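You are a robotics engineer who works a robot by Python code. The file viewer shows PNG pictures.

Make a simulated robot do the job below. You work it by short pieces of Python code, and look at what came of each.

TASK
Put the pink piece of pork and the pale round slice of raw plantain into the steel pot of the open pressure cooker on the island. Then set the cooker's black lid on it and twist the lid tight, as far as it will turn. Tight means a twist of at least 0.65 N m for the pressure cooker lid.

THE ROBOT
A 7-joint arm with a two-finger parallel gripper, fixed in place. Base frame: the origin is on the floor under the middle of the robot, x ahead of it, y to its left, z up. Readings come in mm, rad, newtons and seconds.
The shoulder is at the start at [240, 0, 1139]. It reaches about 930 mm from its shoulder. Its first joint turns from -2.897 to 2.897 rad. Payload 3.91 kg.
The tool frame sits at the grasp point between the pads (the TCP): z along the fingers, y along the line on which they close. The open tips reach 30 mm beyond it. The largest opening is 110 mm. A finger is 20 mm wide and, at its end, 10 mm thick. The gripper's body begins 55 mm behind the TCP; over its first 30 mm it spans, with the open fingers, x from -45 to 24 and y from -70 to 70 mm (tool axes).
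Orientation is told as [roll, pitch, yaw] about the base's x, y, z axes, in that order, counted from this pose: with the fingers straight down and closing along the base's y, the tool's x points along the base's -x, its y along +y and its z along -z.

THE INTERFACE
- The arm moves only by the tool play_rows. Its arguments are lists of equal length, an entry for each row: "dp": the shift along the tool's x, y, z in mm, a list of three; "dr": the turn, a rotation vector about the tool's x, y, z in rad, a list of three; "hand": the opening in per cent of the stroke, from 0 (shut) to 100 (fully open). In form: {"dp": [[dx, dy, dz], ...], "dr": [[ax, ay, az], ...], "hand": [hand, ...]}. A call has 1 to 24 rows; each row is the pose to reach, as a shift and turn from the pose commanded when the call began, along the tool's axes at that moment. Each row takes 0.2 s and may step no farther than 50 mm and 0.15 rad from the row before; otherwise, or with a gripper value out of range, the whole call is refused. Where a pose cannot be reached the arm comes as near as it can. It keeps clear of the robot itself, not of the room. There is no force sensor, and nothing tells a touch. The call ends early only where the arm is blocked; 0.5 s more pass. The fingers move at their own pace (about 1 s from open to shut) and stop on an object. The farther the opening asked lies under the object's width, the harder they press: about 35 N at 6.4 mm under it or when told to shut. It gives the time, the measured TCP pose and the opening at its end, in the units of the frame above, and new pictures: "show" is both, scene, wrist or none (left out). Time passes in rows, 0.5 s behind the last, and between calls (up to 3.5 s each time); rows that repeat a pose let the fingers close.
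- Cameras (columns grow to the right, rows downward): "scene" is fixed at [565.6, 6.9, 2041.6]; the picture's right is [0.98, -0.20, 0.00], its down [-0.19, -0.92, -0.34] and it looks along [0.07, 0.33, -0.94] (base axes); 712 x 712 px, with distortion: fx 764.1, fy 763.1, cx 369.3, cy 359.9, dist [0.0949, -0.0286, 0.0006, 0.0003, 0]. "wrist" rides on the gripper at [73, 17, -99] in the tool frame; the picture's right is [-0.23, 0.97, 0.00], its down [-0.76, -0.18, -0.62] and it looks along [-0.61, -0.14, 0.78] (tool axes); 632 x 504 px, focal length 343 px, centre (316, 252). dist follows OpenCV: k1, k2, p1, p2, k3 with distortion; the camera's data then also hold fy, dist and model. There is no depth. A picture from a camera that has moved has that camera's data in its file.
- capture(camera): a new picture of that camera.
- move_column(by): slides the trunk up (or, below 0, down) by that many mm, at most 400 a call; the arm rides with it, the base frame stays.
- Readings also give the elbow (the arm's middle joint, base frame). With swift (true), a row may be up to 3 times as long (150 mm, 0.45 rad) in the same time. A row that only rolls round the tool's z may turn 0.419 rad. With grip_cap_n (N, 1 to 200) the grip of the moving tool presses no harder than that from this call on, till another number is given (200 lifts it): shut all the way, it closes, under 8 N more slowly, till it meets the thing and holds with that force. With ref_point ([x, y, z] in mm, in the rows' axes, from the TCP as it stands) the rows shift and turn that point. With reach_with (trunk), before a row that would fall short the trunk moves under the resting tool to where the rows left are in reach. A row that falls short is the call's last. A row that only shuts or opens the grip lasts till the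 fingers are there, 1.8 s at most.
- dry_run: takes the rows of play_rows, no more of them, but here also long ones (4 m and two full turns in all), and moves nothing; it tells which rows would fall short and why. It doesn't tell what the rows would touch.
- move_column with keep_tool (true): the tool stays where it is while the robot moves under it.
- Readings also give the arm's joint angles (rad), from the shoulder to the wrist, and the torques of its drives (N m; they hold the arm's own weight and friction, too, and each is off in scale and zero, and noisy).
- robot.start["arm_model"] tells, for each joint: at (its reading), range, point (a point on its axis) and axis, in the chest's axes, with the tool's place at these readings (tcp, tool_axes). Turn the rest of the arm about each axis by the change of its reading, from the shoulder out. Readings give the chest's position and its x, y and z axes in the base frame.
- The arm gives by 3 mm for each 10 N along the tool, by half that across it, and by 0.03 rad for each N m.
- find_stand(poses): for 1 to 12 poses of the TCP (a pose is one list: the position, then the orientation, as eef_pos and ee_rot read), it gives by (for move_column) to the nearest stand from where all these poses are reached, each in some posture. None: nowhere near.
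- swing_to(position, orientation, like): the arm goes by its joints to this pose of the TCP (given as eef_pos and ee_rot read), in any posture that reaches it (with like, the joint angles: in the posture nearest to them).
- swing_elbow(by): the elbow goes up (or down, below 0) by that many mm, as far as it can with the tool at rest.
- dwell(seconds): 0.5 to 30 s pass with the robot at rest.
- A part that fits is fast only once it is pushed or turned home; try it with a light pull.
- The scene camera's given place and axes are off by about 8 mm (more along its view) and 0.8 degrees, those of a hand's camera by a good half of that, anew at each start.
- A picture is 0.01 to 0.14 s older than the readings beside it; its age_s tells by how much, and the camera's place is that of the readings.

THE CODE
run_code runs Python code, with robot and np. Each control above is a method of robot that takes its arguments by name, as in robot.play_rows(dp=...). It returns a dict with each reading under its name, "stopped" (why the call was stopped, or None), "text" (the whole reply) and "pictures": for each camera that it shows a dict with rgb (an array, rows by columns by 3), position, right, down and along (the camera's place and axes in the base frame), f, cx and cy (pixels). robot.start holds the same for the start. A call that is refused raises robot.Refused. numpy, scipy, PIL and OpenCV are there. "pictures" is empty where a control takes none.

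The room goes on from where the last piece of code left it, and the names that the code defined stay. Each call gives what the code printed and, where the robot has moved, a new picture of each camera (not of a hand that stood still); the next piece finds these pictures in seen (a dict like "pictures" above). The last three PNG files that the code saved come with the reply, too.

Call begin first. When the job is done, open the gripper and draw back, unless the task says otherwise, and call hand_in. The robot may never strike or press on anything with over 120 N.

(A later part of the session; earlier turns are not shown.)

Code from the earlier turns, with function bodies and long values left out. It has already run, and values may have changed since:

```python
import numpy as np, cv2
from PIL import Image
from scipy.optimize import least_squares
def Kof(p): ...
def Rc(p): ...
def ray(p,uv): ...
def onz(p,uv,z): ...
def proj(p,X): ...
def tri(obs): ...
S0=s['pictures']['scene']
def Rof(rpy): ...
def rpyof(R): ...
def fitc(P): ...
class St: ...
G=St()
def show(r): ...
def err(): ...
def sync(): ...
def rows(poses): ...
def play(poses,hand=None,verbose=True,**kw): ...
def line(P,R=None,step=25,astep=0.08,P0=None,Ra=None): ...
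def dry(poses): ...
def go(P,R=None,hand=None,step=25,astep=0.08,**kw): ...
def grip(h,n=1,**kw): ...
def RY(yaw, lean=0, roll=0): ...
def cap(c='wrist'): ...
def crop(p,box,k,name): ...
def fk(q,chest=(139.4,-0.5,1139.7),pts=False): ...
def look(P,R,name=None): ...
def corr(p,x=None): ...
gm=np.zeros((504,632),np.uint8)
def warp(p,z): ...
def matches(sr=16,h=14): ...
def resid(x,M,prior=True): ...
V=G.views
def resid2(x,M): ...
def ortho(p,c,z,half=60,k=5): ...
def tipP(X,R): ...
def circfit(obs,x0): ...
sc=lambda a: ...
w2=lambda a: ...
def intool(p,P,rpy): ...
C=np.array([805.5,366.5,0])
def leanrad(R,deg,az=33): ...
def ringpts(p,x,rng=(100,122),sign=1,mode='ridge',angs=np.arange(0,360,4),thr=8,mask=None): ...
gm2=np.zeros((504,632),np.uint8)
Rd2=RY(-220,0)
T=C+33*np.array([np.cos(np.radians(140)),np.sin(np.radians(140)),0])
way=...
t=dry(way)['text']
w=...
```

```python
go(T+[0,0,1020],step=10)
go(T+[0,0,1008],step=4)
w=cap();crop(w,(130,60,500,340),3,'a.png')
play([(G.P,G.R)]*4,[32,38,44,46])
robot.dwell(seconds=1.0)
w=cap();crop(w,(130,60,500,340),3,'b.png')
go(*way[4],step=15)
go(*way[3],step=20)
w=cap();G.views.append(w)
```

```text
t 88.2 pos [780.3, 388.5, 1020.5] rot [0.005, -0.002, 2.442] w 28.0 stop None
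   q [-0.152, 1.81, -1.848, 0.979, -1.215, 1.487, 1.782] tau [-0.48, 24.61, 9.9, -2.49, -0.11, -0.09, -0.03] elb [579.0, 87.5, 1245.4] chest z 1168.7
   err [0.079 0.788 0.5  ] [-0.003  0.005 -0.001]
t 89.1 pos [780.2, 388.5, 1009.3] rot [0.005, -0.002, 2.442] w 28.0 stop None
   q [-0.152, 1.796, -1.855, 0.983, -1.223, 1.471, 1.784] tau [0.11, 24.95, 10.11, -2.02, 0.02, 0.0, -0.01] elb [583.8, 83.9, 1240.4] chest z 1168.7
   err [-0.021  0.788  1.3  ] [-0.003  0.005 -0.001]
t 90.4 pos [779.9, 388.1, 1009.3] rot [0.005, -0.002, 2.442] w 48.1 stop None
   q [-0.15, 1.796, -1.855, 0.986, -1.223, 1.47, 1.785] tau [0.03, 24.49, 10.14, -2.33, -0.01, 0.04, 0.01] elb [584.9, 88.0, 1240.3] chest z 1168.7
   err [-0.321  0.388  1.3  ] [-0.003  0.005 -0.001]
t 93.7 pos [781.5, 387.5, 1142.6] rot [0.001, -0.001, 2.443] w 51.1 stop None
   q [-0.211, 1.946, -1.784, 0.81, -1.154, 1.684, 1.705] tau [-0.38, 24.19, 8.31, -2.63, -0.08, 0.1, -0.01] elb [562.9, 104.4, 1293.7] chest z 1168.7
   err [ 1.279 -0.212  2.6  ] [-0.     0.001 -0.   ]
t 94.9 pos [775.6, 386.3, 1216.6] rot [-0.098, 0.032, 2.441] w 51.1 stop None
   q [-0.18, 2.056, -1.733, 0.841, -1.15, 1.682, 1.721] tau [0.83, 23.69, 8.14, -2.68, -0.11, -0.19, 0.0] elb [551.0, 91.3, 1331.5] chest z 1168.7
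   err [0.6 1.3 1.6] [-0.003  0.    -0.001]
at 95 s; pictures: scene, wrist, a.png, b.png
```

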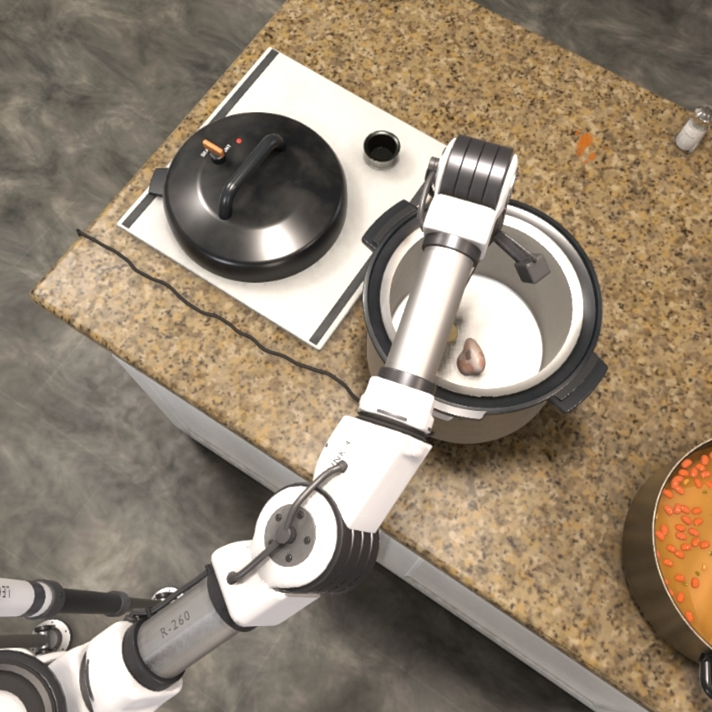

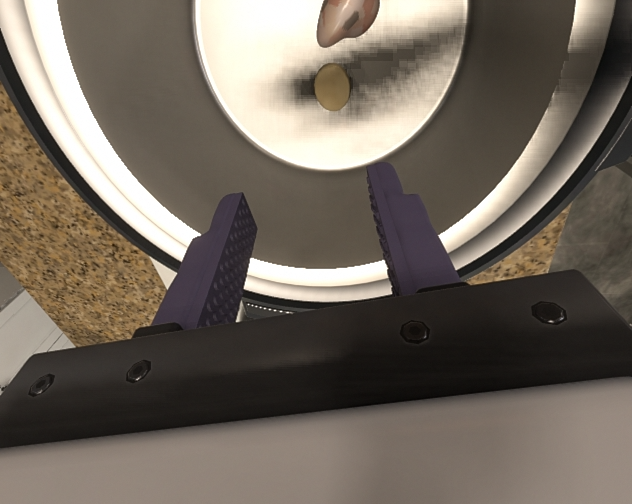

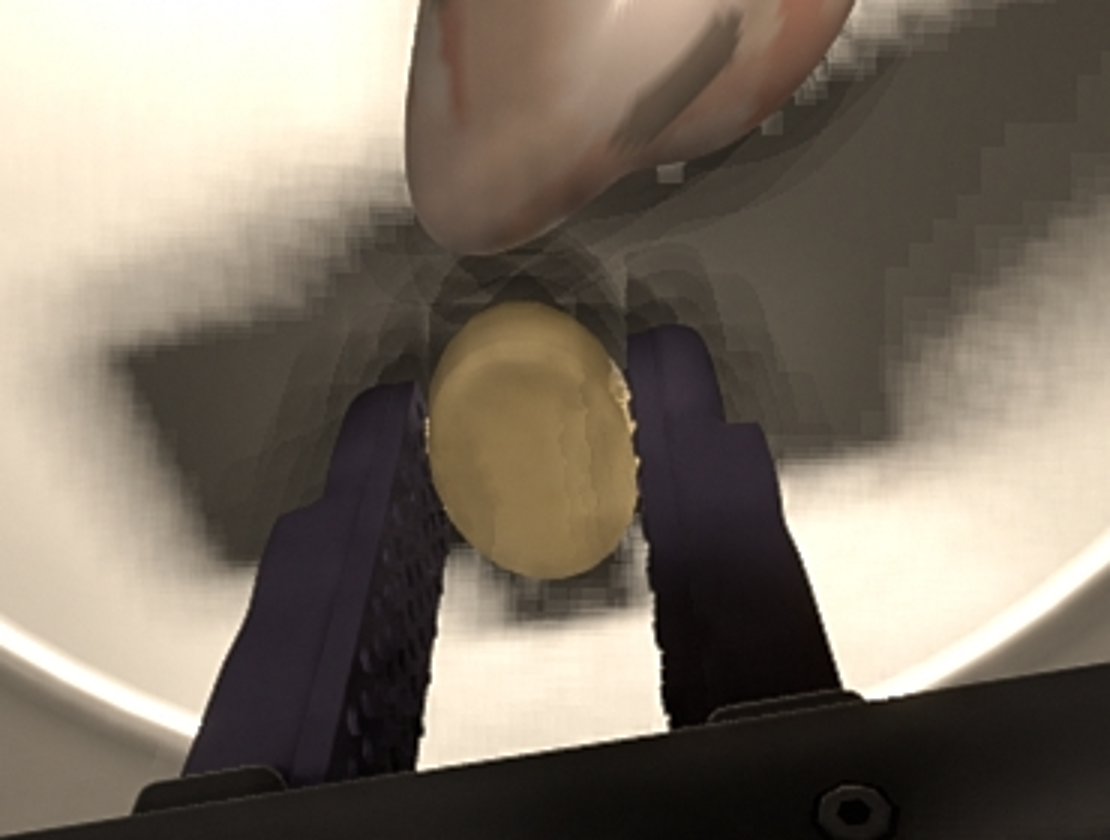

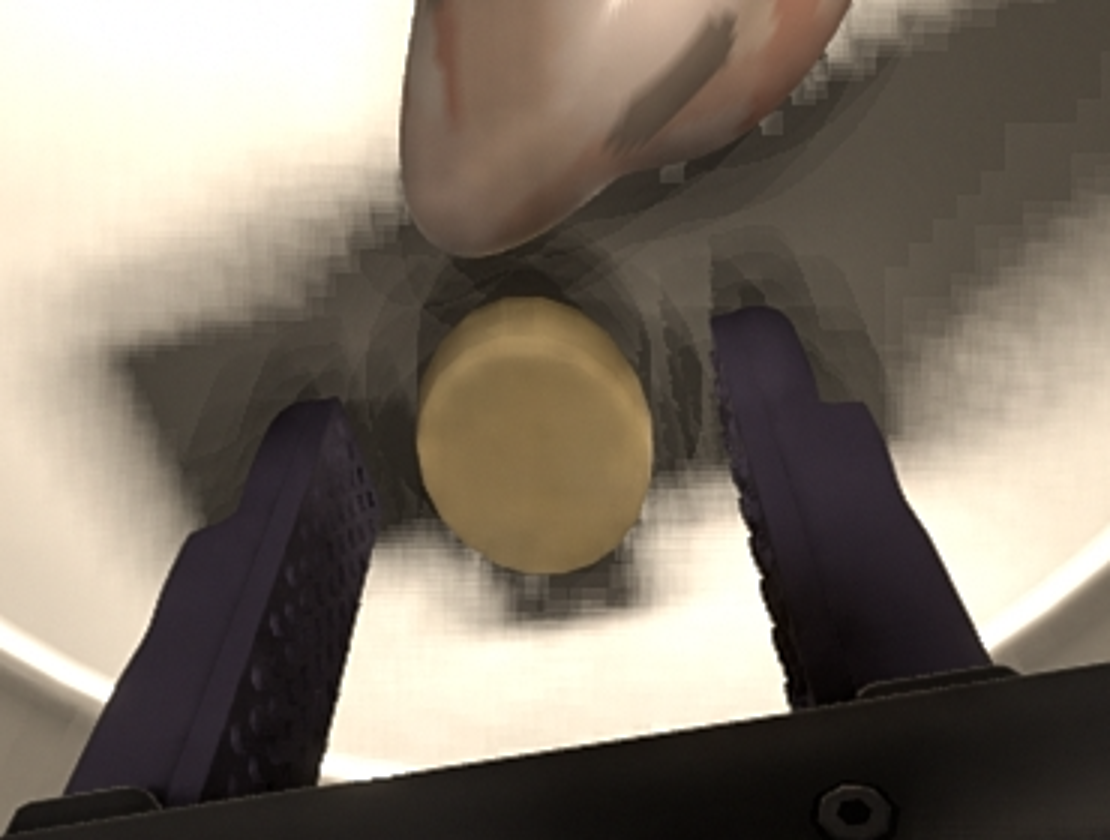

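```python
sl=lambda a:np.array(a)/4+[120,80]-0.375
# far silhouette = shoulder circle, near silhouette = bottom edge
far=[(S0,sl([(540,128),(700,160),(830,260),(300,215),(420,146)])),(V[3],w2([(840,246),(700,203),(1000,196)])),(V[4],w2([(600,357),(400,302),(800,280)])),(V[5],w2([(660,528),(500,490),(800,487)])),(V[6],w2([(610,558),(450,510),(800,480)])),(V[7],w2([(735,430),(620,408),(880,398)]))]
print('far',circfit(far,[535,720,970,140]))
near=[(S0,sl([(540,808),(700,770),(300,720),(420,792)])),(V[5],w2([(675,25),(520,70),(820,74)]))]
print('near',circfit(near,[535,720,920,140]))
print('valve tip',tri([(corr(V[4]),(828/2,146/2)),(corr(V[5]),(851/2,394/2)),(corr(V[6]),(822/2,225/2)),(corr(S0),sl((338,245)))]))
print('valve in',tri([(corr(V[4]),(738/2,160/2)),(corr(V[5]),(781/2,402/2)),(corr(V[6]),(772/2,298/2)),(corr(S0),sl((408,295)))]))
print('foot near',tri([(corr(V[5]),(653/2,255/2)),(corr(V[6]),(546/2,308/2)),(corr(V[7]),(826/2,158/2)),(corr(S0),sl((422,535)))]))
print('tab1',tri([(corr(V[5]),(963/2,121/2)),(corr(V[7]),(1112/2,64/2)),(corr(S0),sl((117,447)))]))
print('tab2',tri([(corr(V[5]),(981/2,203/2)),(corr(V[7]),(1099/2,148/2)),(corr(S0),sl((145,354)))]))
for uv in [(255,120),(88,283),(1072,790),(910,970),(183,808),(568,997)]:
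    X=onz(corr(S0),sc(uv),1135);d=X-C;print(uv,X,np.hypot(d[0],d[1]),np.degrees(np.arctan2(d[1],d[0])))
print('ledge end',tri([(corr(V[1]),(572/2,112/2)),(corr(S0),sc((183,803)))]),tri([(corr(V[1]),(306/2,312/2)),(corr(S0),sc((568,993)))]))
print('ear',tri([(corr(V[1]),(1019/2,272/2)),(corr(V[3]),(308/2,284/2)),(corr(S0),sc((88,278)))]))
def gam(p,box,k,name,g=0.5):
    x0,y0,x1,y1=box;a=(255*(p['rgb'][y0:y1,x0:x1]/255.)**g).astype('u1')
    Image.fromarray(a).resize(((x1-x0)*k,(y1-y0)*k),Image.BICUBIC).save(name)
gam(V[6],(170,0,480,290),4,'a.png');gam(V[7],(0,150,220,370),5,'b.png');gam(V[1],(140,20,530,310),3,'c.png')
```

```text
far (array([543.976, 700.782, 963.437, 141.583]), array([ 0.7,  0.3, -0.3, -1.7,  1.1, -0.7,  1.7, -1.3,  0.5,  0.4,  0.3,  0.8,  3.8, -2.2, -2.3, -0.1, -4.7, -0.4, -0.4,  5.9]))
near (array([541.313, 695.137, 921.495, 141.416]), array([ 0.1, -0.1, -2.5,  0.2,  0.5,  0.2,  0.2]))
valve tip (array([ 482.971,  766.613, 1006.742]), [1.4, 0.5, 0.3, 0.7])
valve in (array([ 506.862,  741.154, 1007.002]), [1.0, 0.2, 1.9, 0.7])
foot near (array([492.826, 649.852, 979.973]), [0.7, 0.5, 2.0, 0.8])
tab1 (array([372.61 , 750.627, 921.405]), [0.4, 1.6, 0.8])
tab2 (array([389.811, 788.509, 928.549]), [0.2, 2.1, 1.0])
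(255, 120) [ 741.191  529.071 1135.   ] 174.82813560958047 111.5826199084059
(88, 283) [ 673.789  480.241 1135.   ] 174.02551143123821 139.18722698038937
(1072, 790) [ 935.243  245.63  1135.   ] 177.3214545872698 -42.97216410224228
(910, 970) [ 869.646  200.13  1135.   ] 178.30750499008622 -68.91520349990485
(183, 808) [ 665.249  295.305 1135.   ] 157.286670493337 -153.08654837368908
(568, 997) [ 766.333  212.639 1135.   ] 158.76808418379463 -104.28193363531759
ledge end (array([ 665.583,  296.814, 1135.377]), [0.1, 0.0]) (array([ 766.105,  213.301, 1138.581]), [0.5, 0.3])
ear (array([ 675.037,  486.107, 1132.649]), [1.9, 2.1, 1.9])
at 95 s; pictures: a.png, b.png, c.png
```

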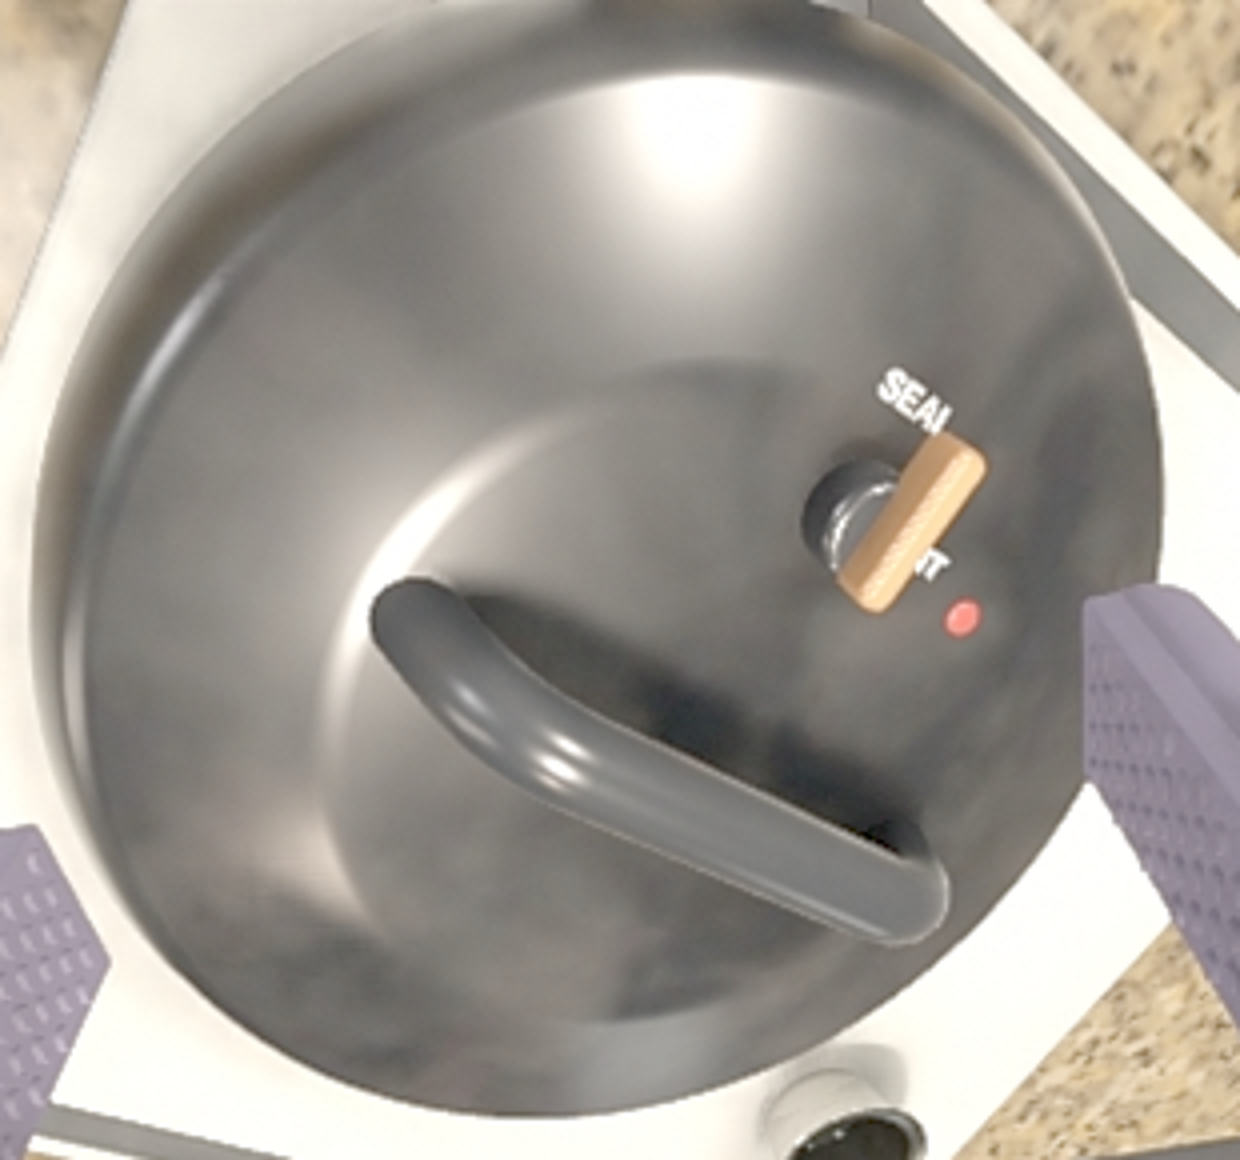

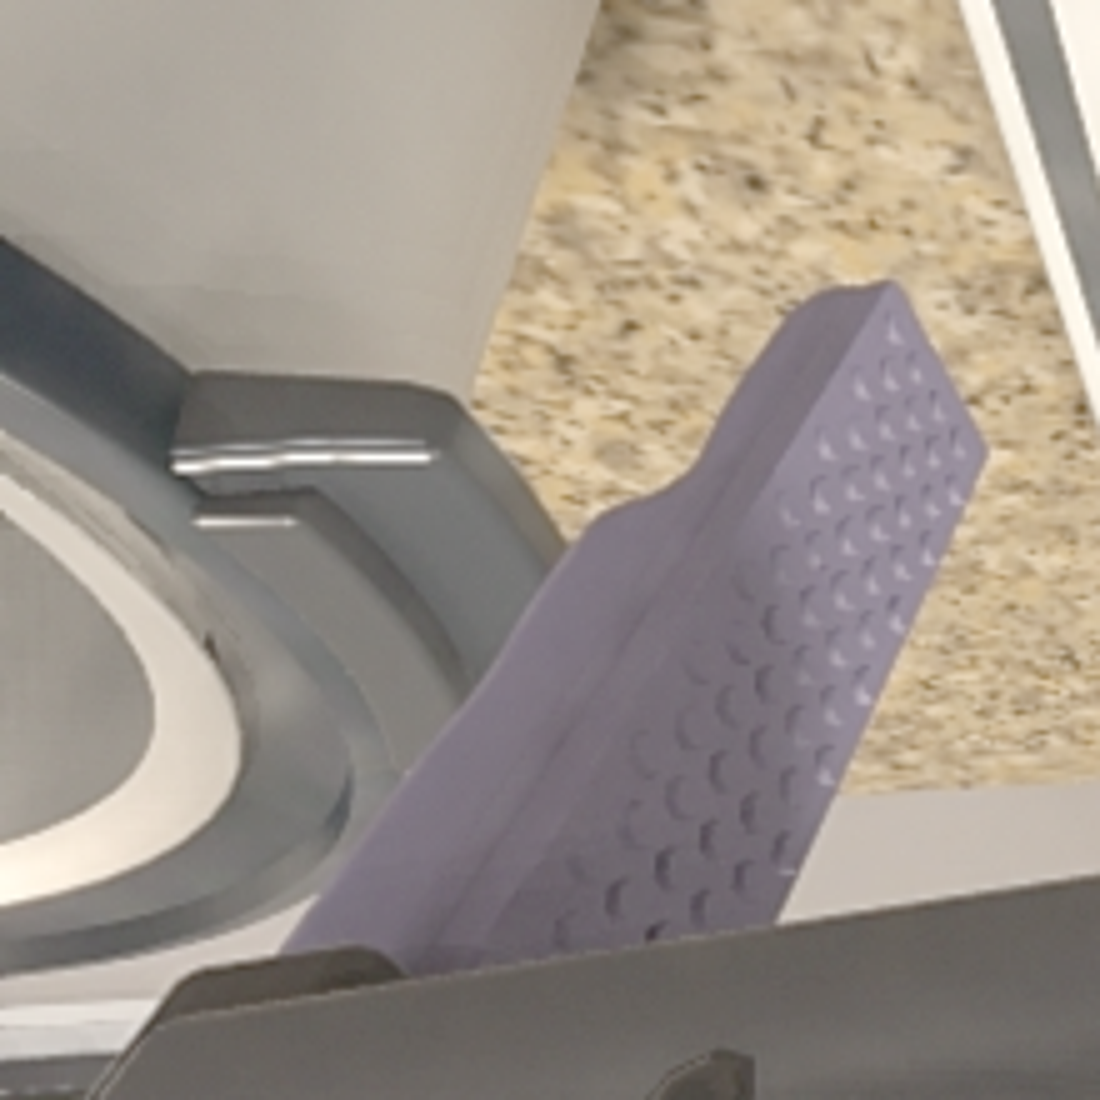

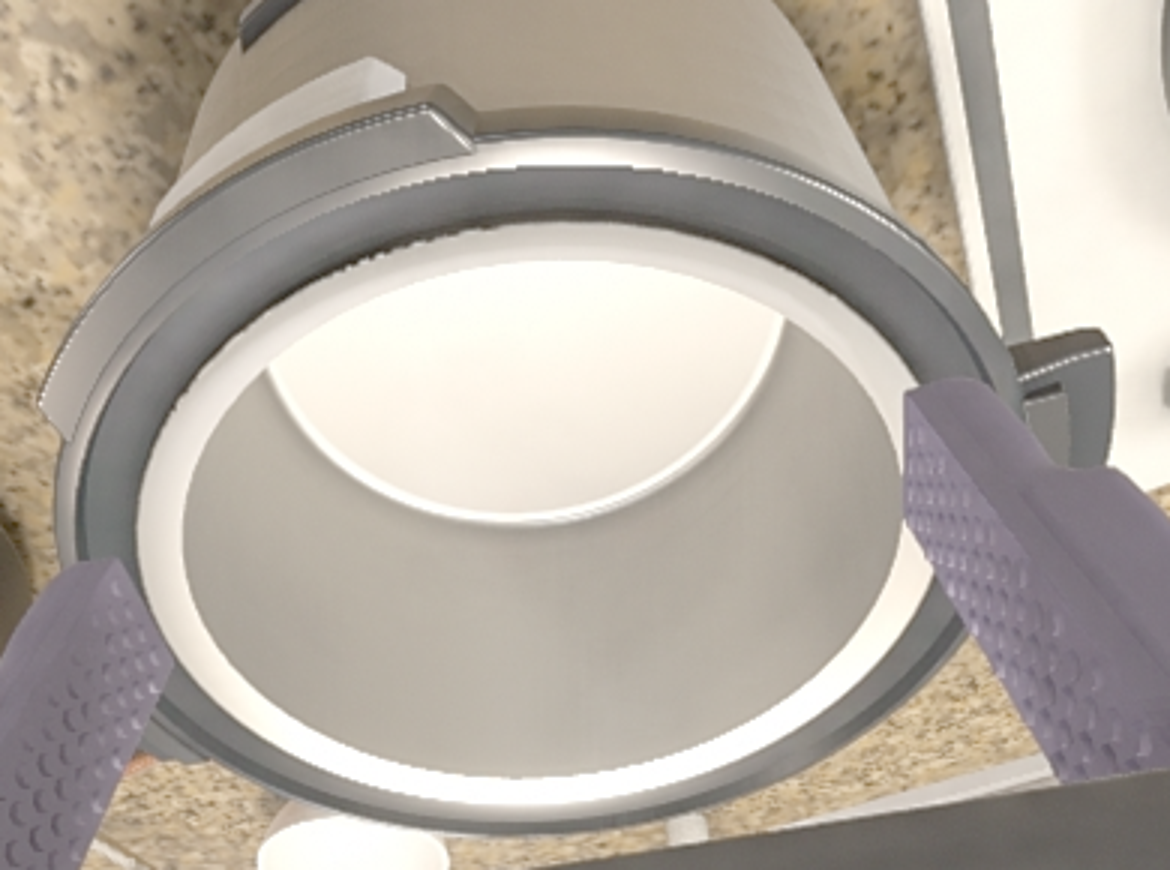

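```python
n0=len(V);print(n0)
go((740,330,1240),leanrad(RY(-130,0),10),astep=0.12)
look((700,330,1230),leanrad(RY(-40,0),10))
look((700,300,1215),RY(35,15),'a.png')
look((600,430,1200),RY(-20,30),'b.png')
look((480,600,1130),RY(44,20),'c.png')
```

```text
20
t 98.1 pos [739.6, 329.7, 1242.3] rot [0.055, 0.169, -2.268] w 51.1 stop None
   q [0.105, 2.023, -1.407, 1.236, -1.29, 1.719, 0.333] tau [-0.41, 20.07, 11.04, -2.16, -0.03, -0.1, 0.04] elb [564.7, -0.0, 1328.1] chest z 1165.4
   err [-0.4 -0.3  2.3] [-0.001 -0.004 -0.004]
t 102.5 pos [699.2, 331.5, 1230.0] rot [0.17, -0.05, -0.705] w 51.1 stop None
   q [0.145, 1.948, -1.286, 1.41, -1.353, 1.766, -1.098] tau [0.08, 18.62, 12.01, -1.39, -0.11, -0.24, 0.0] elb [573.0, -14.5, 1309.2] chest z 1165.4
   err [-0.8  1.5  0. ] [ 0.003 -0.001 -0.002]
t 106.9 pos [699.3, 301.1, 1217.0] rot [-0.002, -0.261, 0.613] w 51.1 stop None
   q [0.258, 1.859, -1.197, 1.585, -1.454, 1.744, -2.368] tau [-0.28, 18.49, 12.52, -1.68, -0.06, -0.16, 0.02] elb [580.8, -59.6, 1280.8] chest z 1166.0
   err [-0.7  1.1  2. ] [-0.002 -0.     0.002]
t 110.3 pos [598.6, 430.3, 1200.9] rot [-0.004, -0.526, -0.353] w 51.1 stop None
   q [-0.241, 2.04, -1.508, 1.492, -1.576, 1.923, -1.124] tau [0.6, 18.54, 11.53, -2.61, -0.38, 0.22, -0.01] elb [544.9, 110.9, 1329.4] chest z 1166.4
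   err [-1.4  0.3  0.9] [-0.004 -0.001 -0.006]
t 114.2 pos [480.2, 601.1, 1132.5] rot [0.001, -0.35, 0.766] w 51.1 stop None
   q [-0.531, 1.852, -1.494, 1.361, -1.628, 1.553, -2.005] tau [-0.74, 21.27, 12.64, -1.67, -0.31, -0.23, 0.05] elb [519.7, 203.8, 1263.9] chest z 1166.4
   err [0.2 1.1 2.5] [ 0.001 -0.    -0.002]
at 115 s; pictures: scene, wrist, a.png, b.png, c.png
```

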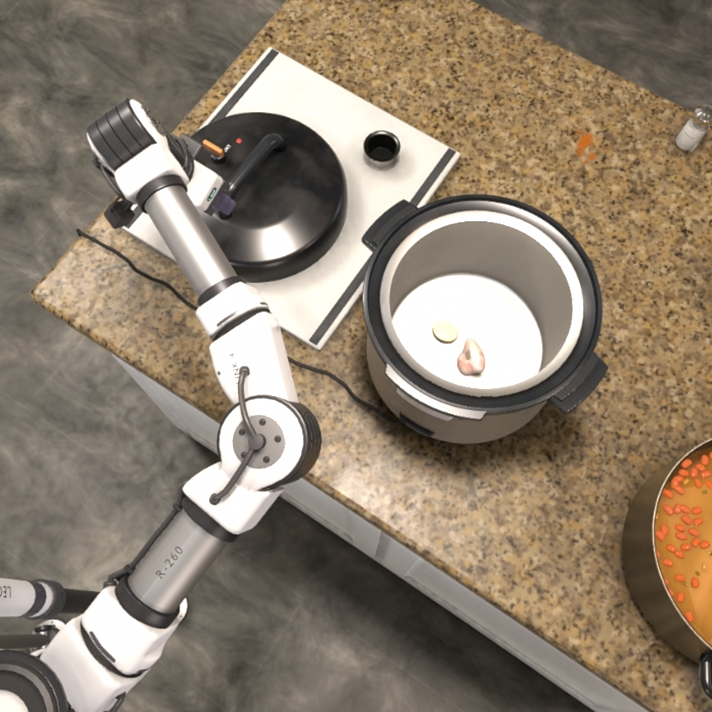

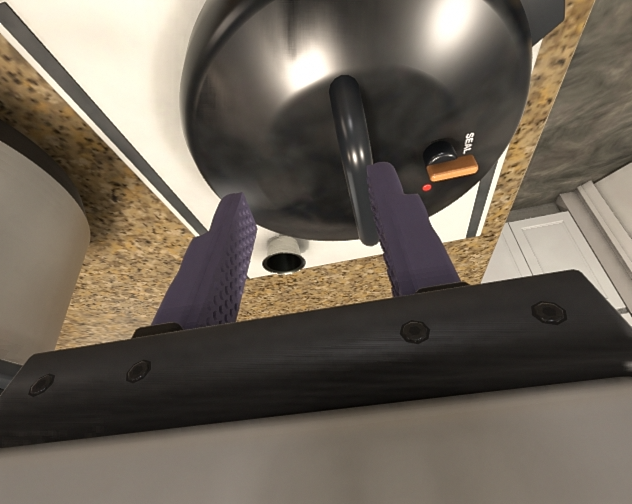

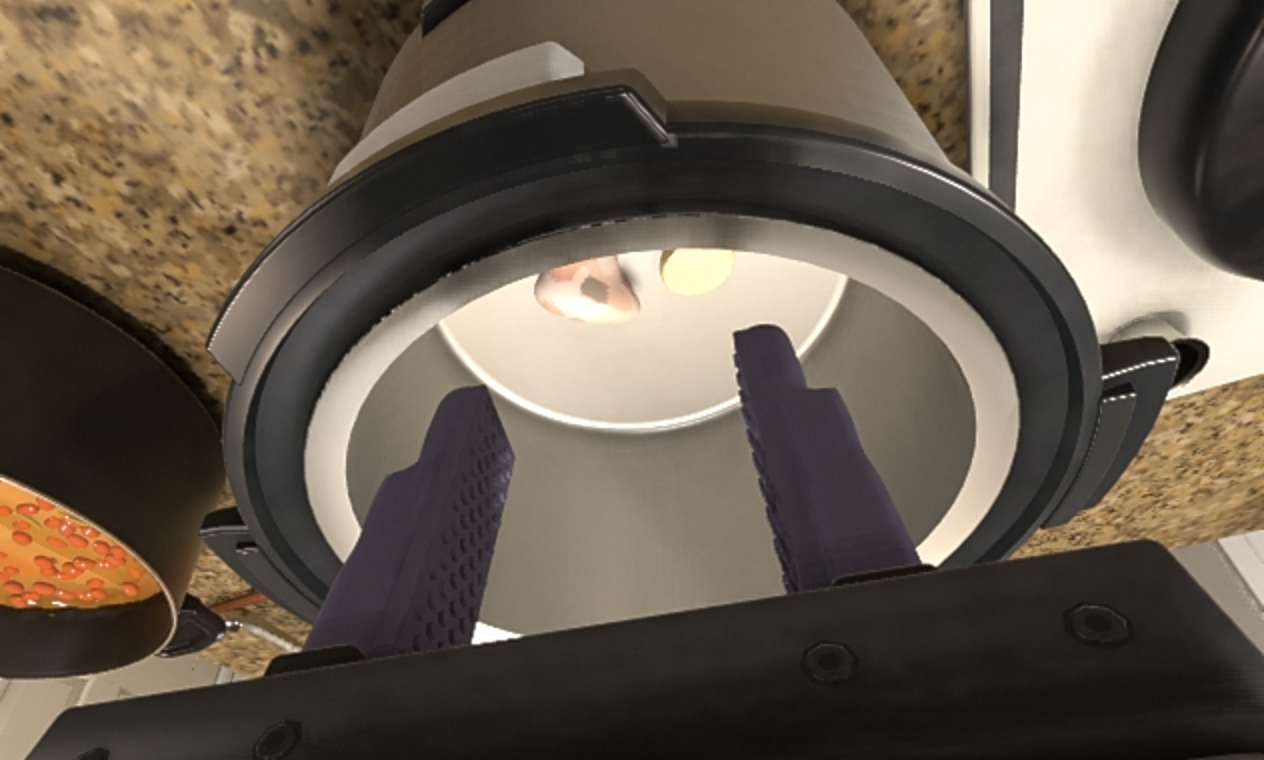

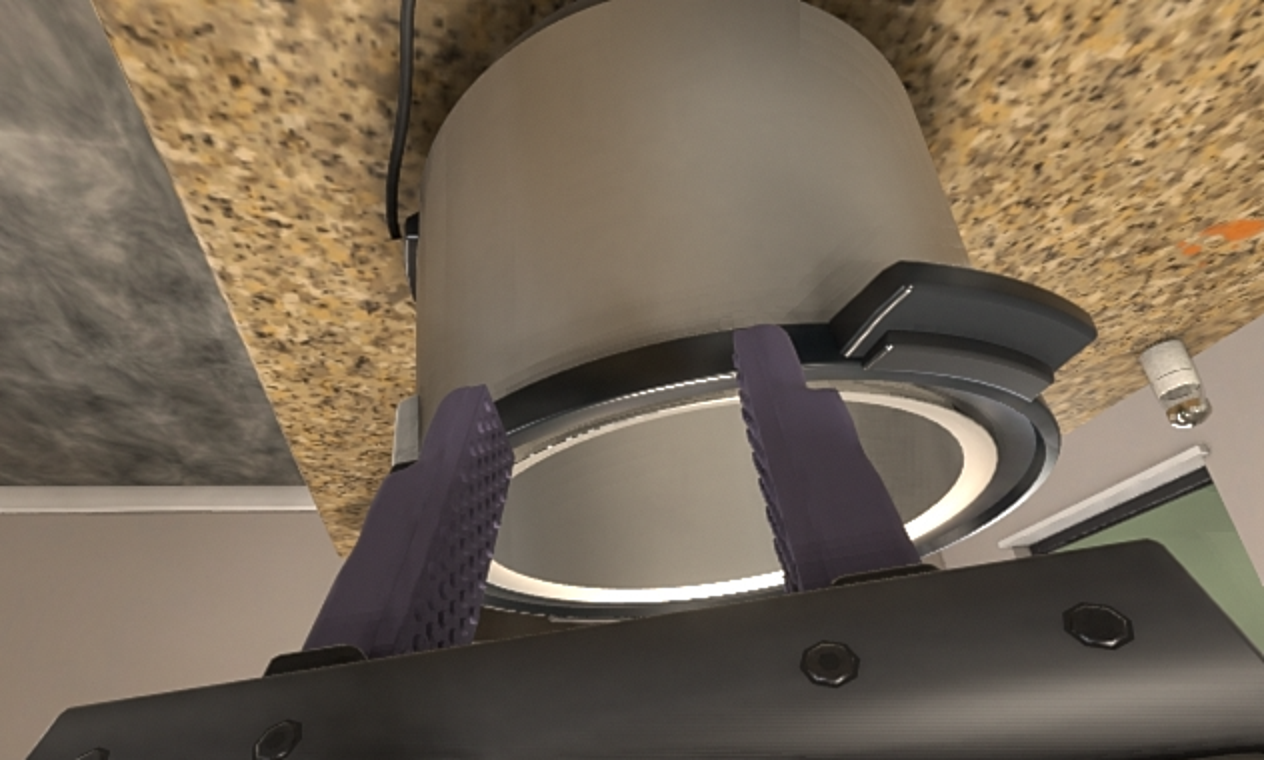

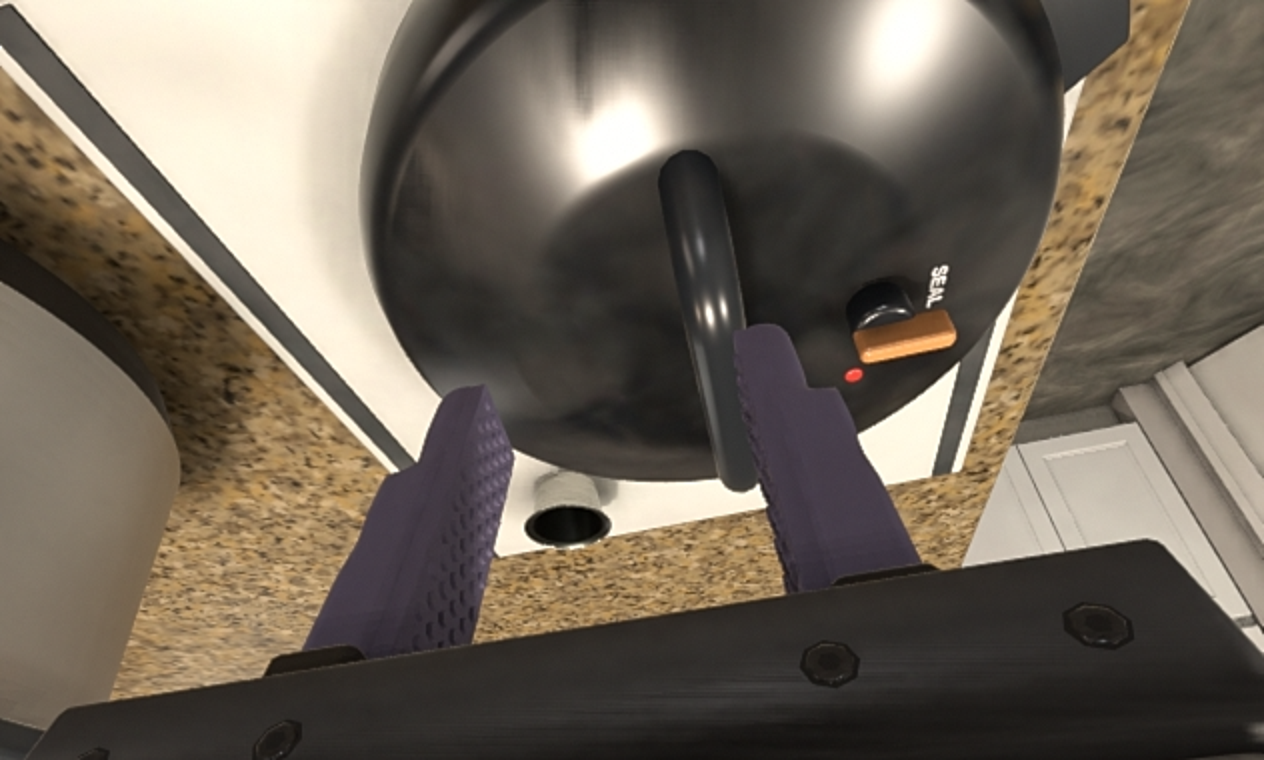

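```python
G.hand=100
look((430,530,1090),RY(50,28),'a.png')
look((430,690,1130),leanrad(RY(-20,10),18,70),'b.png')
look((500,680,1130),leanrad(RY(44,20),3,134),'c.png')
print(len(V))
```

```text
t 116.0 pos [430.6, 529.5, 1092.0] rot [0.002, -0.485, 0.872] w 109.9 stop None
   q [-0.335, 1.829, -1.484, 1.866, -1.773, 1.468, -1.778] tau [0.31, 17.24, 13.37, -1.32, -0.5, -0.19, 0.05] elb [554.4, 145.9, 1264.3] chest z 1167.3
   err [ 0.6 -0.5  2. ] [-0.002  0.004  0.   ]
t 120.2 pos [430.4, 690.3, 1132.5] rot [0.315, -0.165, -0.406] w 109.9 stop None
   q [-0.892, 1.808, -1.524, 0.916, -1.73, 1.595, -0.965] tau [0.01, 24.41, 10.19, -0.96, -0.22, -0.16, -0.03] elb [430.3, 294.3, 1254.3] chest z 1167.3
   err [0.4 0.3 2.5] [-0.003  0.002 -0.003]
t 124.1 pos [499.9, 680.8, 1131.3] rot [0.058, -0.348, 0.747] w 109.9 stop None
   q [-0.778, 1.805, -1.52, 0.892, -1.665, 1.503, -2.22] tau [0.07, 24.37, 9.59, -0.86, -0.22, -0.2, -0.01] elb [465.5, 270.1, 1249.6] chest z 1167.3
   err [-0.1  0.8  1.3] [ 0.001  0.002 -0.001]
27
at 125 s; pictures: scene, wrist, a.png, b.png, c.png
```

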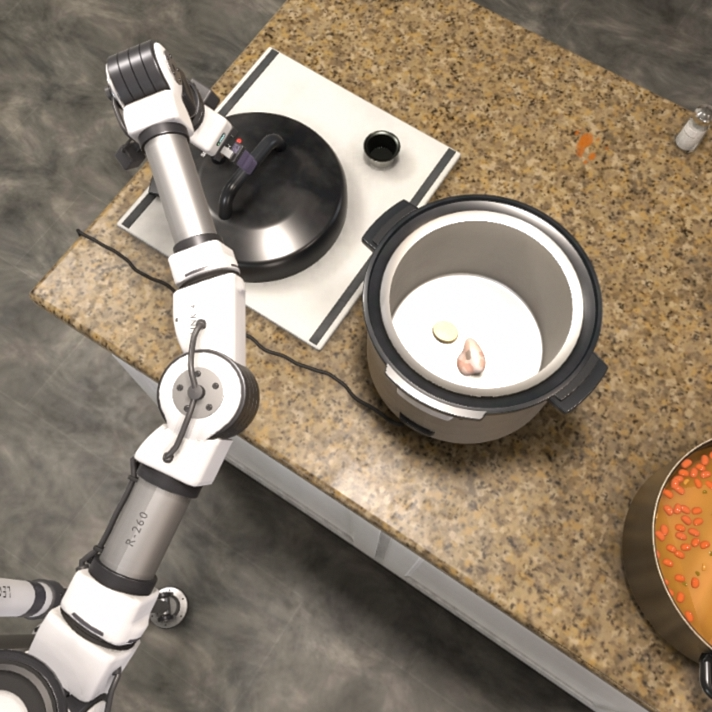

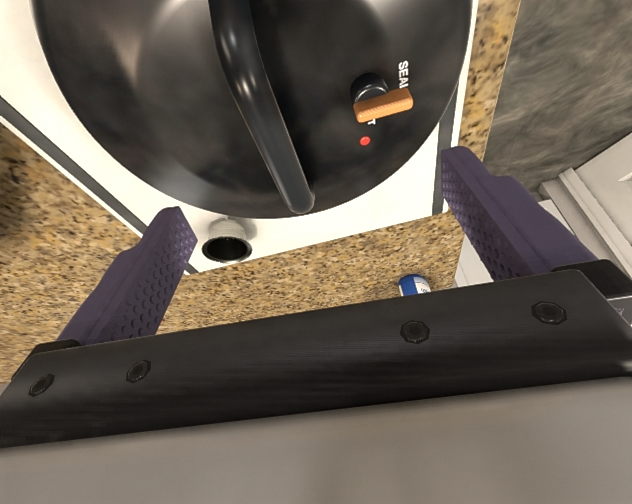

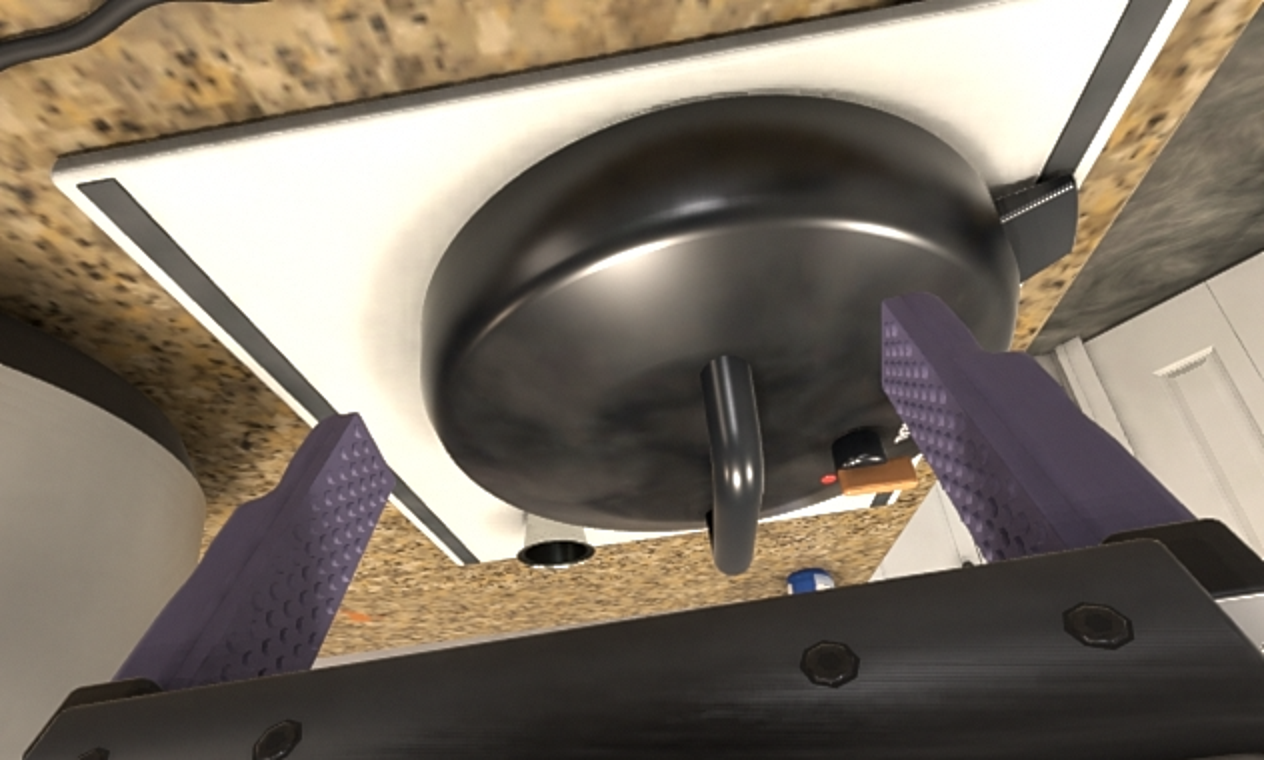

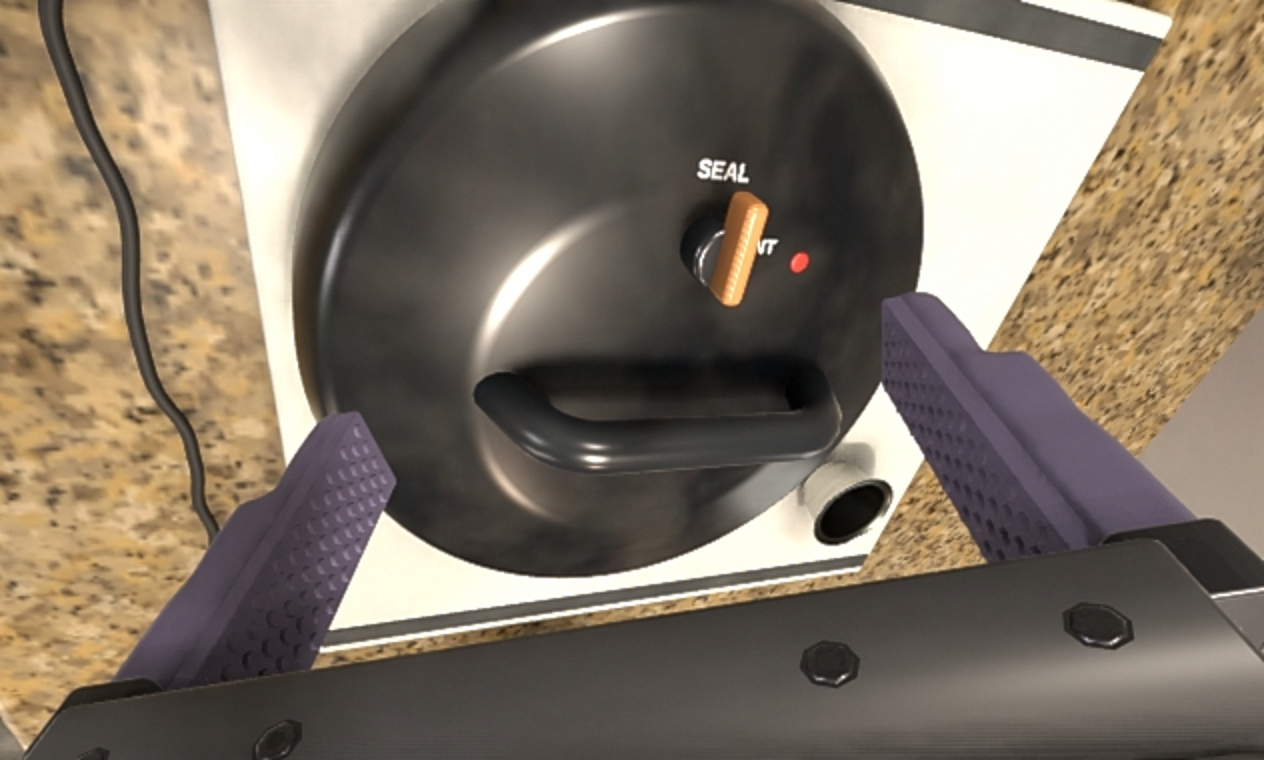

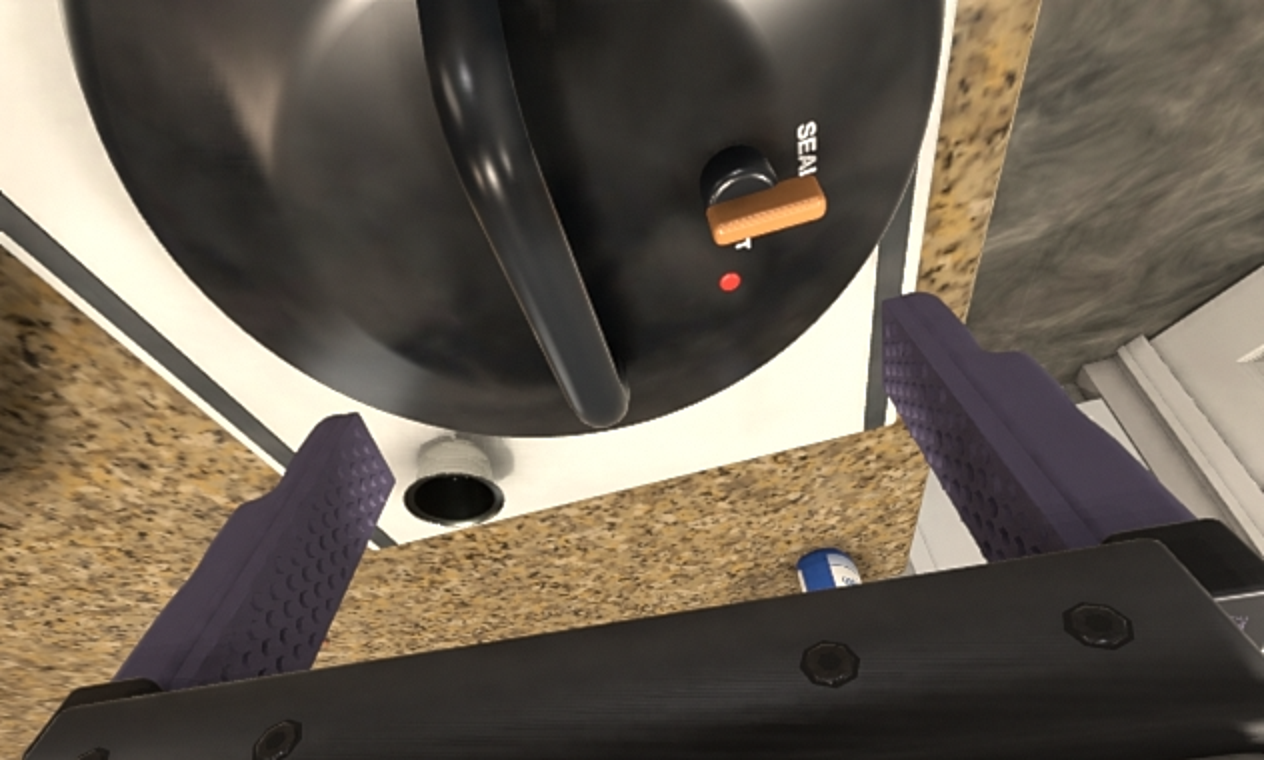

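```python
from scipy.ndimage import map_coordinates,gaussian_filter1d
def prof(x):
    # x: cx,cy,zb,rb,zs,rs,rho
    zb,rb,zs,rs,rho=x[2:7]
    t=np.radians(np.linspace(5,72,12))
    return np.r_[zb,zs+rho*np.sin(t)],np.r_[rb,rs-rho+rho*np.cos(t)]
def hull(p,x):
    zz,rr=prof(x);a=np.radians(np.arange(0,360,2.))
    X=np.concatenate([np.c_[x[0]+r*np.cos(a),x[1]+r*np.sin(a),np.full(len(a),z)] for z,r in zip(zz,rr)])
    X=X[(X-p['position'])@p['along']>20]
    return cv2.convexHull(proj(p,X).astype('f4')).reshape(-1,2).astype(float)
def silpts(p,x,mask=None,w=7,bright=170):
    pc=corr(p);h=hull(pc,x);g=cv2.cvtColor(p['rgb'],cv2.COLOR_RGB2GRAY).astype('f4');H,W=g.shape;c=h.mean(0);out=[]
    last=None
    for i in range(len(h)):
        u=h[i];t=h[(i+1)%len(h)]-h[i-1];n=np.array([t[1],-t[0]]);n/=np.linalg.norm(n)+1e-9
        if n@(u-c)<0:n=-n
        if last is not None and np.linalg.norm(u-last)<6:continue
        ss=np.arange(-w,w,0.1);uv=u+ss[:,None]*n
        if uv.min()<1 or uv[:,0].max()>W-2 or uv[:,1].max()>H-2:continue
        if mask is not None and mask[uv[:,1].astype(int),uv[:,0].astype(int)].any():continue
        v=map_coordinates(g,[uv[:,1],uv[:,0]],order=1)
        if v[:10].mean()>110 or v[-10:].mean()<bright:continue
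        d=gaussian_filter1d(v,7,order=1,mode='nearest');k=d.argmax()
        if 3<k<len(ss)-4:out.append(uv[k]);last=u
    return np.array(out)
def silres(x,p,uv):
    zz,rr=prof(x);r=ray(p,uv);o=p['position']
    X=o[None,None,:2]+r[:,None,:2]*((zz[None,:]-o[2])/r[:,2:3])[...,None]
    d=np.linalg.norm(X-x[:2],axis=2)-rr
    k=d.argmin(1);i=np.arange(len(k));n=X[i,k]-x[:2];n/=np.linalg.norm(n,axis=1)[:,None]
    return d[i,k]/np.sqrt(1+((r[:,:2]*n).sum(1)/r[:,2])**2)
xl=np.array([542,698,916,143,955,140,10.])
idx=[3,4,5,6,7,24,25,26]
for it in range(3):
    ob=[(corr(V[i]),silpts(V[i],xl,gm,8 if it==0 else 5)) for i in idx]+[(corr(S0),silpts(S0,xl,None,5))]
    o=least_squares(lambda x:np.concatenate([silres(x,p,uv) for p,uv in ob]+[[(x[6]-10)*.2]]),xl,loss='soft_l1',f_scale=0.5);xl=o.x
    print(xl,[(len(uv),float(np.round(np.median(abs(silres(xl,p,uv))),2))) for p,uv in ob])
# handle bar: edge points on the straight part
hb=[(V[26],w2([(499,260),(546,350),(556,210),(590,300)])),(V[25],w2([(640,418),(740,414),(640,471),(740,464)])),(V[6],w2([(660,377),(740,416),(640,413),(740,455)])),(V[5],w2([(652,400),(660,460),(693,400),(698,460)])),(V[4],w2([(566,150),(584,250),(617,150),(632,250)])),(V[7],w2([(796,300),(775,365),(840,305),(818,362)])),(V[3],w2([(940,20),(942,90),(997,20),(995,90)])),(S0,sl([(480,342),(540,272),(510,375),(570,302)]))]
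def hres(x):
    a=np.array([np.cos(x[2]),np.sin(x[2]),0]);P=np.array([xl[0],xl[1],x[1]])+x[0]*np.array([-a[1],a[0],0]);o=[]
    for p,uv in hb:
        p=corr(p);r=ray(p,uv);n=np.cross(r,a);n/=np.linalg.norm(n,axis=1)[:,None]
        o.append(abs(n@(P-p['position']))-x[3])
    return np.concatenate(o)
o=least_squares(hres,[0,1020,np.radians(44),9],loss='soft_l1');print(o.x,np.degrees(o.x[2]),o.fun.round(1));xh=o.x
obs=[(V[i],ringpts(V[i],(805.5,366.5,1135),rng=(110,124),sign=1,mask=m)) for i,m in ((1,gm),(2,gm),(13,gm2),(18,gm2),(19,gm2),(20,gm2),(21,gm2))]
x,f=circfit(obs,[805,366,1135,117]);print('steel inner',x,np.median(abs(f)),[len(o[1]) for o in obs])
for ob_ in obs: print(fitc(onz(corr(ob_[0]),ob_[1],x[2])))
print('scene',fitc(onz(corr(S0),ringpts(S0,(805.5,366.5,1135),rng=(110,124),sign=1),x[2])))
```

```text
[544.998 702.031 920.112 149.078 944.847 147.481  27.859] [(43, 0.51), (60, 0.54), (68, 0.33), (52, 0.61), (47, 0.81), (68, 0.64), (43, 1.3), (50, 0.37), (39, 0.24)]
[544.64  701.836 920.213 148.827 944.977 147.54   28.203] [(45, 0.4), (58, 0.46), (66, 0.34), (63, 0.71), (49, 0.92), (60, 0.67), (58, 1.07), (67, 0.49), (63, 0.34)]
[544.639 701.871 920.05  148.768 944.434 147.724  28.994] [(45, 0.34), (55, 0.46), (65, 0.38), (63, 0.66), (50, 0.84), (61, 0.66), (57, 1.07), (68, 0.43), (61, 0.36)]
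[  -0.739 1023.531    0.778    9.573] 44.55805165327279 [ 0.1 -1.1  1.5  1.9  0.2  0.4  1.   0.9 -2.  -2.1 -0.1 -0.9 -0.6 -0.4  0.6  0.6 -0.6  0.5 -0.9 -0.6  1.1  1.1 -0.3 -0.   1.1  1.3  0.2  0.  -0.
 -0.4 -3.2 -3.4]
steel inner [ 803.481  366.27  1134.604  116.011] 0.5 [59, 55, 33, 31, 31, 26, 38]
(array([802.222, 366.715]), np.float64(115.86028927889203), np.float64(0.2873616360735664))
(array([803.923, 366.174]), np.float64(115.8765255329305), np.float64(0.18633623167101668))
(array([804.347, 367.072]), np.float64(116.99650349344675), np.float64(0.09508275523348823))
(array([803.189, 364.136]), np.float64(115.51288694545542), np.float64(0.10399512016570306))
(array([803.592, 365.713]), np.float64(115.91708721628675), np.float64(1.086936732870242))
(array([804.639, 367.494]), np.float64(116.79083087356997), np.float64(0.11268358612267944))
(array([805.321, 367.178]), np.float64(116.8078891266347), np.float64(1.4475901663786215))
scene (array([804.563, 364.714]), np.float64(116.59843975407838), np.float64(0.16372456845874453))
at 125 s; pictures: none, as the robot has not moved
```

```python
L=np.array([545.0,701.6,1023.5]);CC=np.array([804.0,366.3,0])
def RG(h,lean=22): return leanrad(RY(h-180,0),lean,az=h)
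Rg=RG(44.5)
go((480,640,1140),leanrad(RY(-45,0),15,60),astep=0.12,hand=44)
go(L-90*Rg[:,2],Rg,astep=0.12)
w=cap();G.views.append(w)
way=[(L,Rg),(L+[-5,-10,40],Rg),((480,600,1200),Rg),((480,590,1295),Rg),(CC+[0,0,1290],RG(84)),(CC+[0,0,1244],RG(84)),(CC+[0,0,1244],RG(44)),(CC+[0,0,1244],RG(0)),(CC+[0,0,1244],RG(-35))]
print(dry(way)['text'])
```

```text
t 127.8 pos [480.4, 640.5, 1142.1] rot [0.248, 0.065, -0.781] w 66.0 stop None
   q [-0.677, 1.801, -1.429, 1.065, -1.606, 1.609, -0.602] tau [-0.03, 24.04, 11.36, -0.45, -0.23, -0.32, 0.01] elb [490.4, 249.8, 1253.3] chest z 1165.0
   err [0.4 0.5 2.1] [-0.005  0.002 -0.004]
t 131.1 pos [520.8, 678.8, 1108.1] rot [0.001, 0.386, -2.366] w 48.2 stop None
   q [-0.761, 1.747, -1.475, 0.911, -1.791, 1.513, 0.894] tau [0.35, 25.68, 10.22, -0.4, -0.34, -0.3, 0.01] elb [472.7, 270.3, 1230.5] chest z 1164.9
   err [-0.153  0.831  1.153] [ 0.001 -0.002 -0.001]
every row is in reach
at 131 s; pictures: scene, wrist
```

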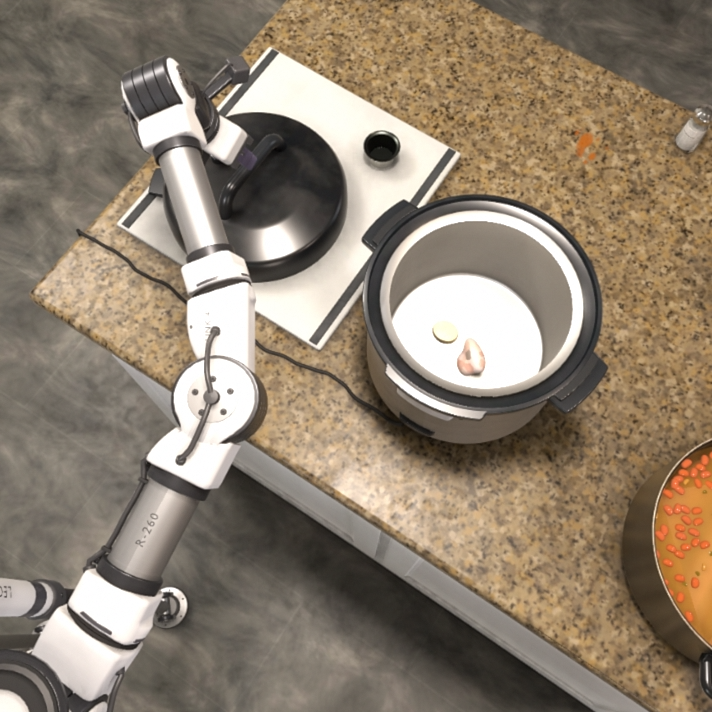

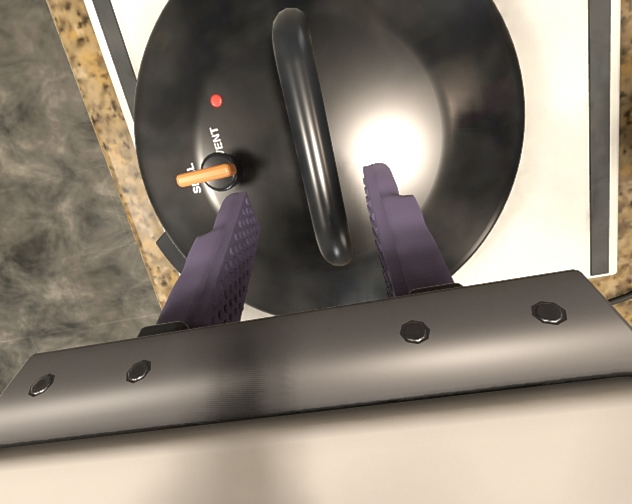

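```python
def overlay(p,x,h,box,k,name,g=0.6,extra=()):
    pc=corr(p);x0,y0,x1,y1=box
    a=(255*(p['rgb'][y0:y1,x0:x1]/255.)**g).astype('u1');a=cv2.resize(a,None,fx=k,fy=k,interpolation=cv2.INTER_CUBIC)
    def dots(uv,col):
        for u in (uv-[x0,y0]+.5)*k-.5:
            if abs(u).max()<1e4:cv2.circle(a,(int(round(u[0])),int(round(u[1]))),1,col,-1)
    if x is not None:
        dots(hull(pc,x),(0,255,0))
        d=np.array([np.cos(np.radians(h)),np.sin(np.radians(h)),0]);n=np.array([-d[1],d[0],0]);c=np.array([x[0],x[1],x[2]+103.5])
        for off in (-9.6,0,9.6): dots(proj(pc,[c+t*d+off*n for t in range(-50,51,5)]),(255,0,0))
    for X,col in extra: dots(proj(pc,X),col)
    Image.fromarray(a).save(name)
overlay(V[27],xl,44.5,(110,0,550,330),3,'a.png')
uv=silpts(V[27],xl,gm2,7);o=least_squares(lambda c:silres(np.r_[c,xl[2:]],corr(V[27]),uv),xl[:2]);print(o.x,len(uv),np.std(o.fun),np.mean(o.fun))
print(' red',tri([(corr(V[3]),(1079/2,25/2)),(corr(V[4]),(741/2,222/2)),(corr(V[5]),(781/2,436/2)),(corr(V[6]),(821/2,309/2)),(corr(V[7]),(866/2,353/2)),(corr(V[27]),(216,100.5))]))
```

```text
[545.709 699.178] 63 0.9526506896251871 0.5806627934154411
 red (array([534.42 , 775.014, 985.093]), [0.3, 0.8, 0.8, 1.7, 0.8, 3.6])
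at 131 s; pictures: a.png
```

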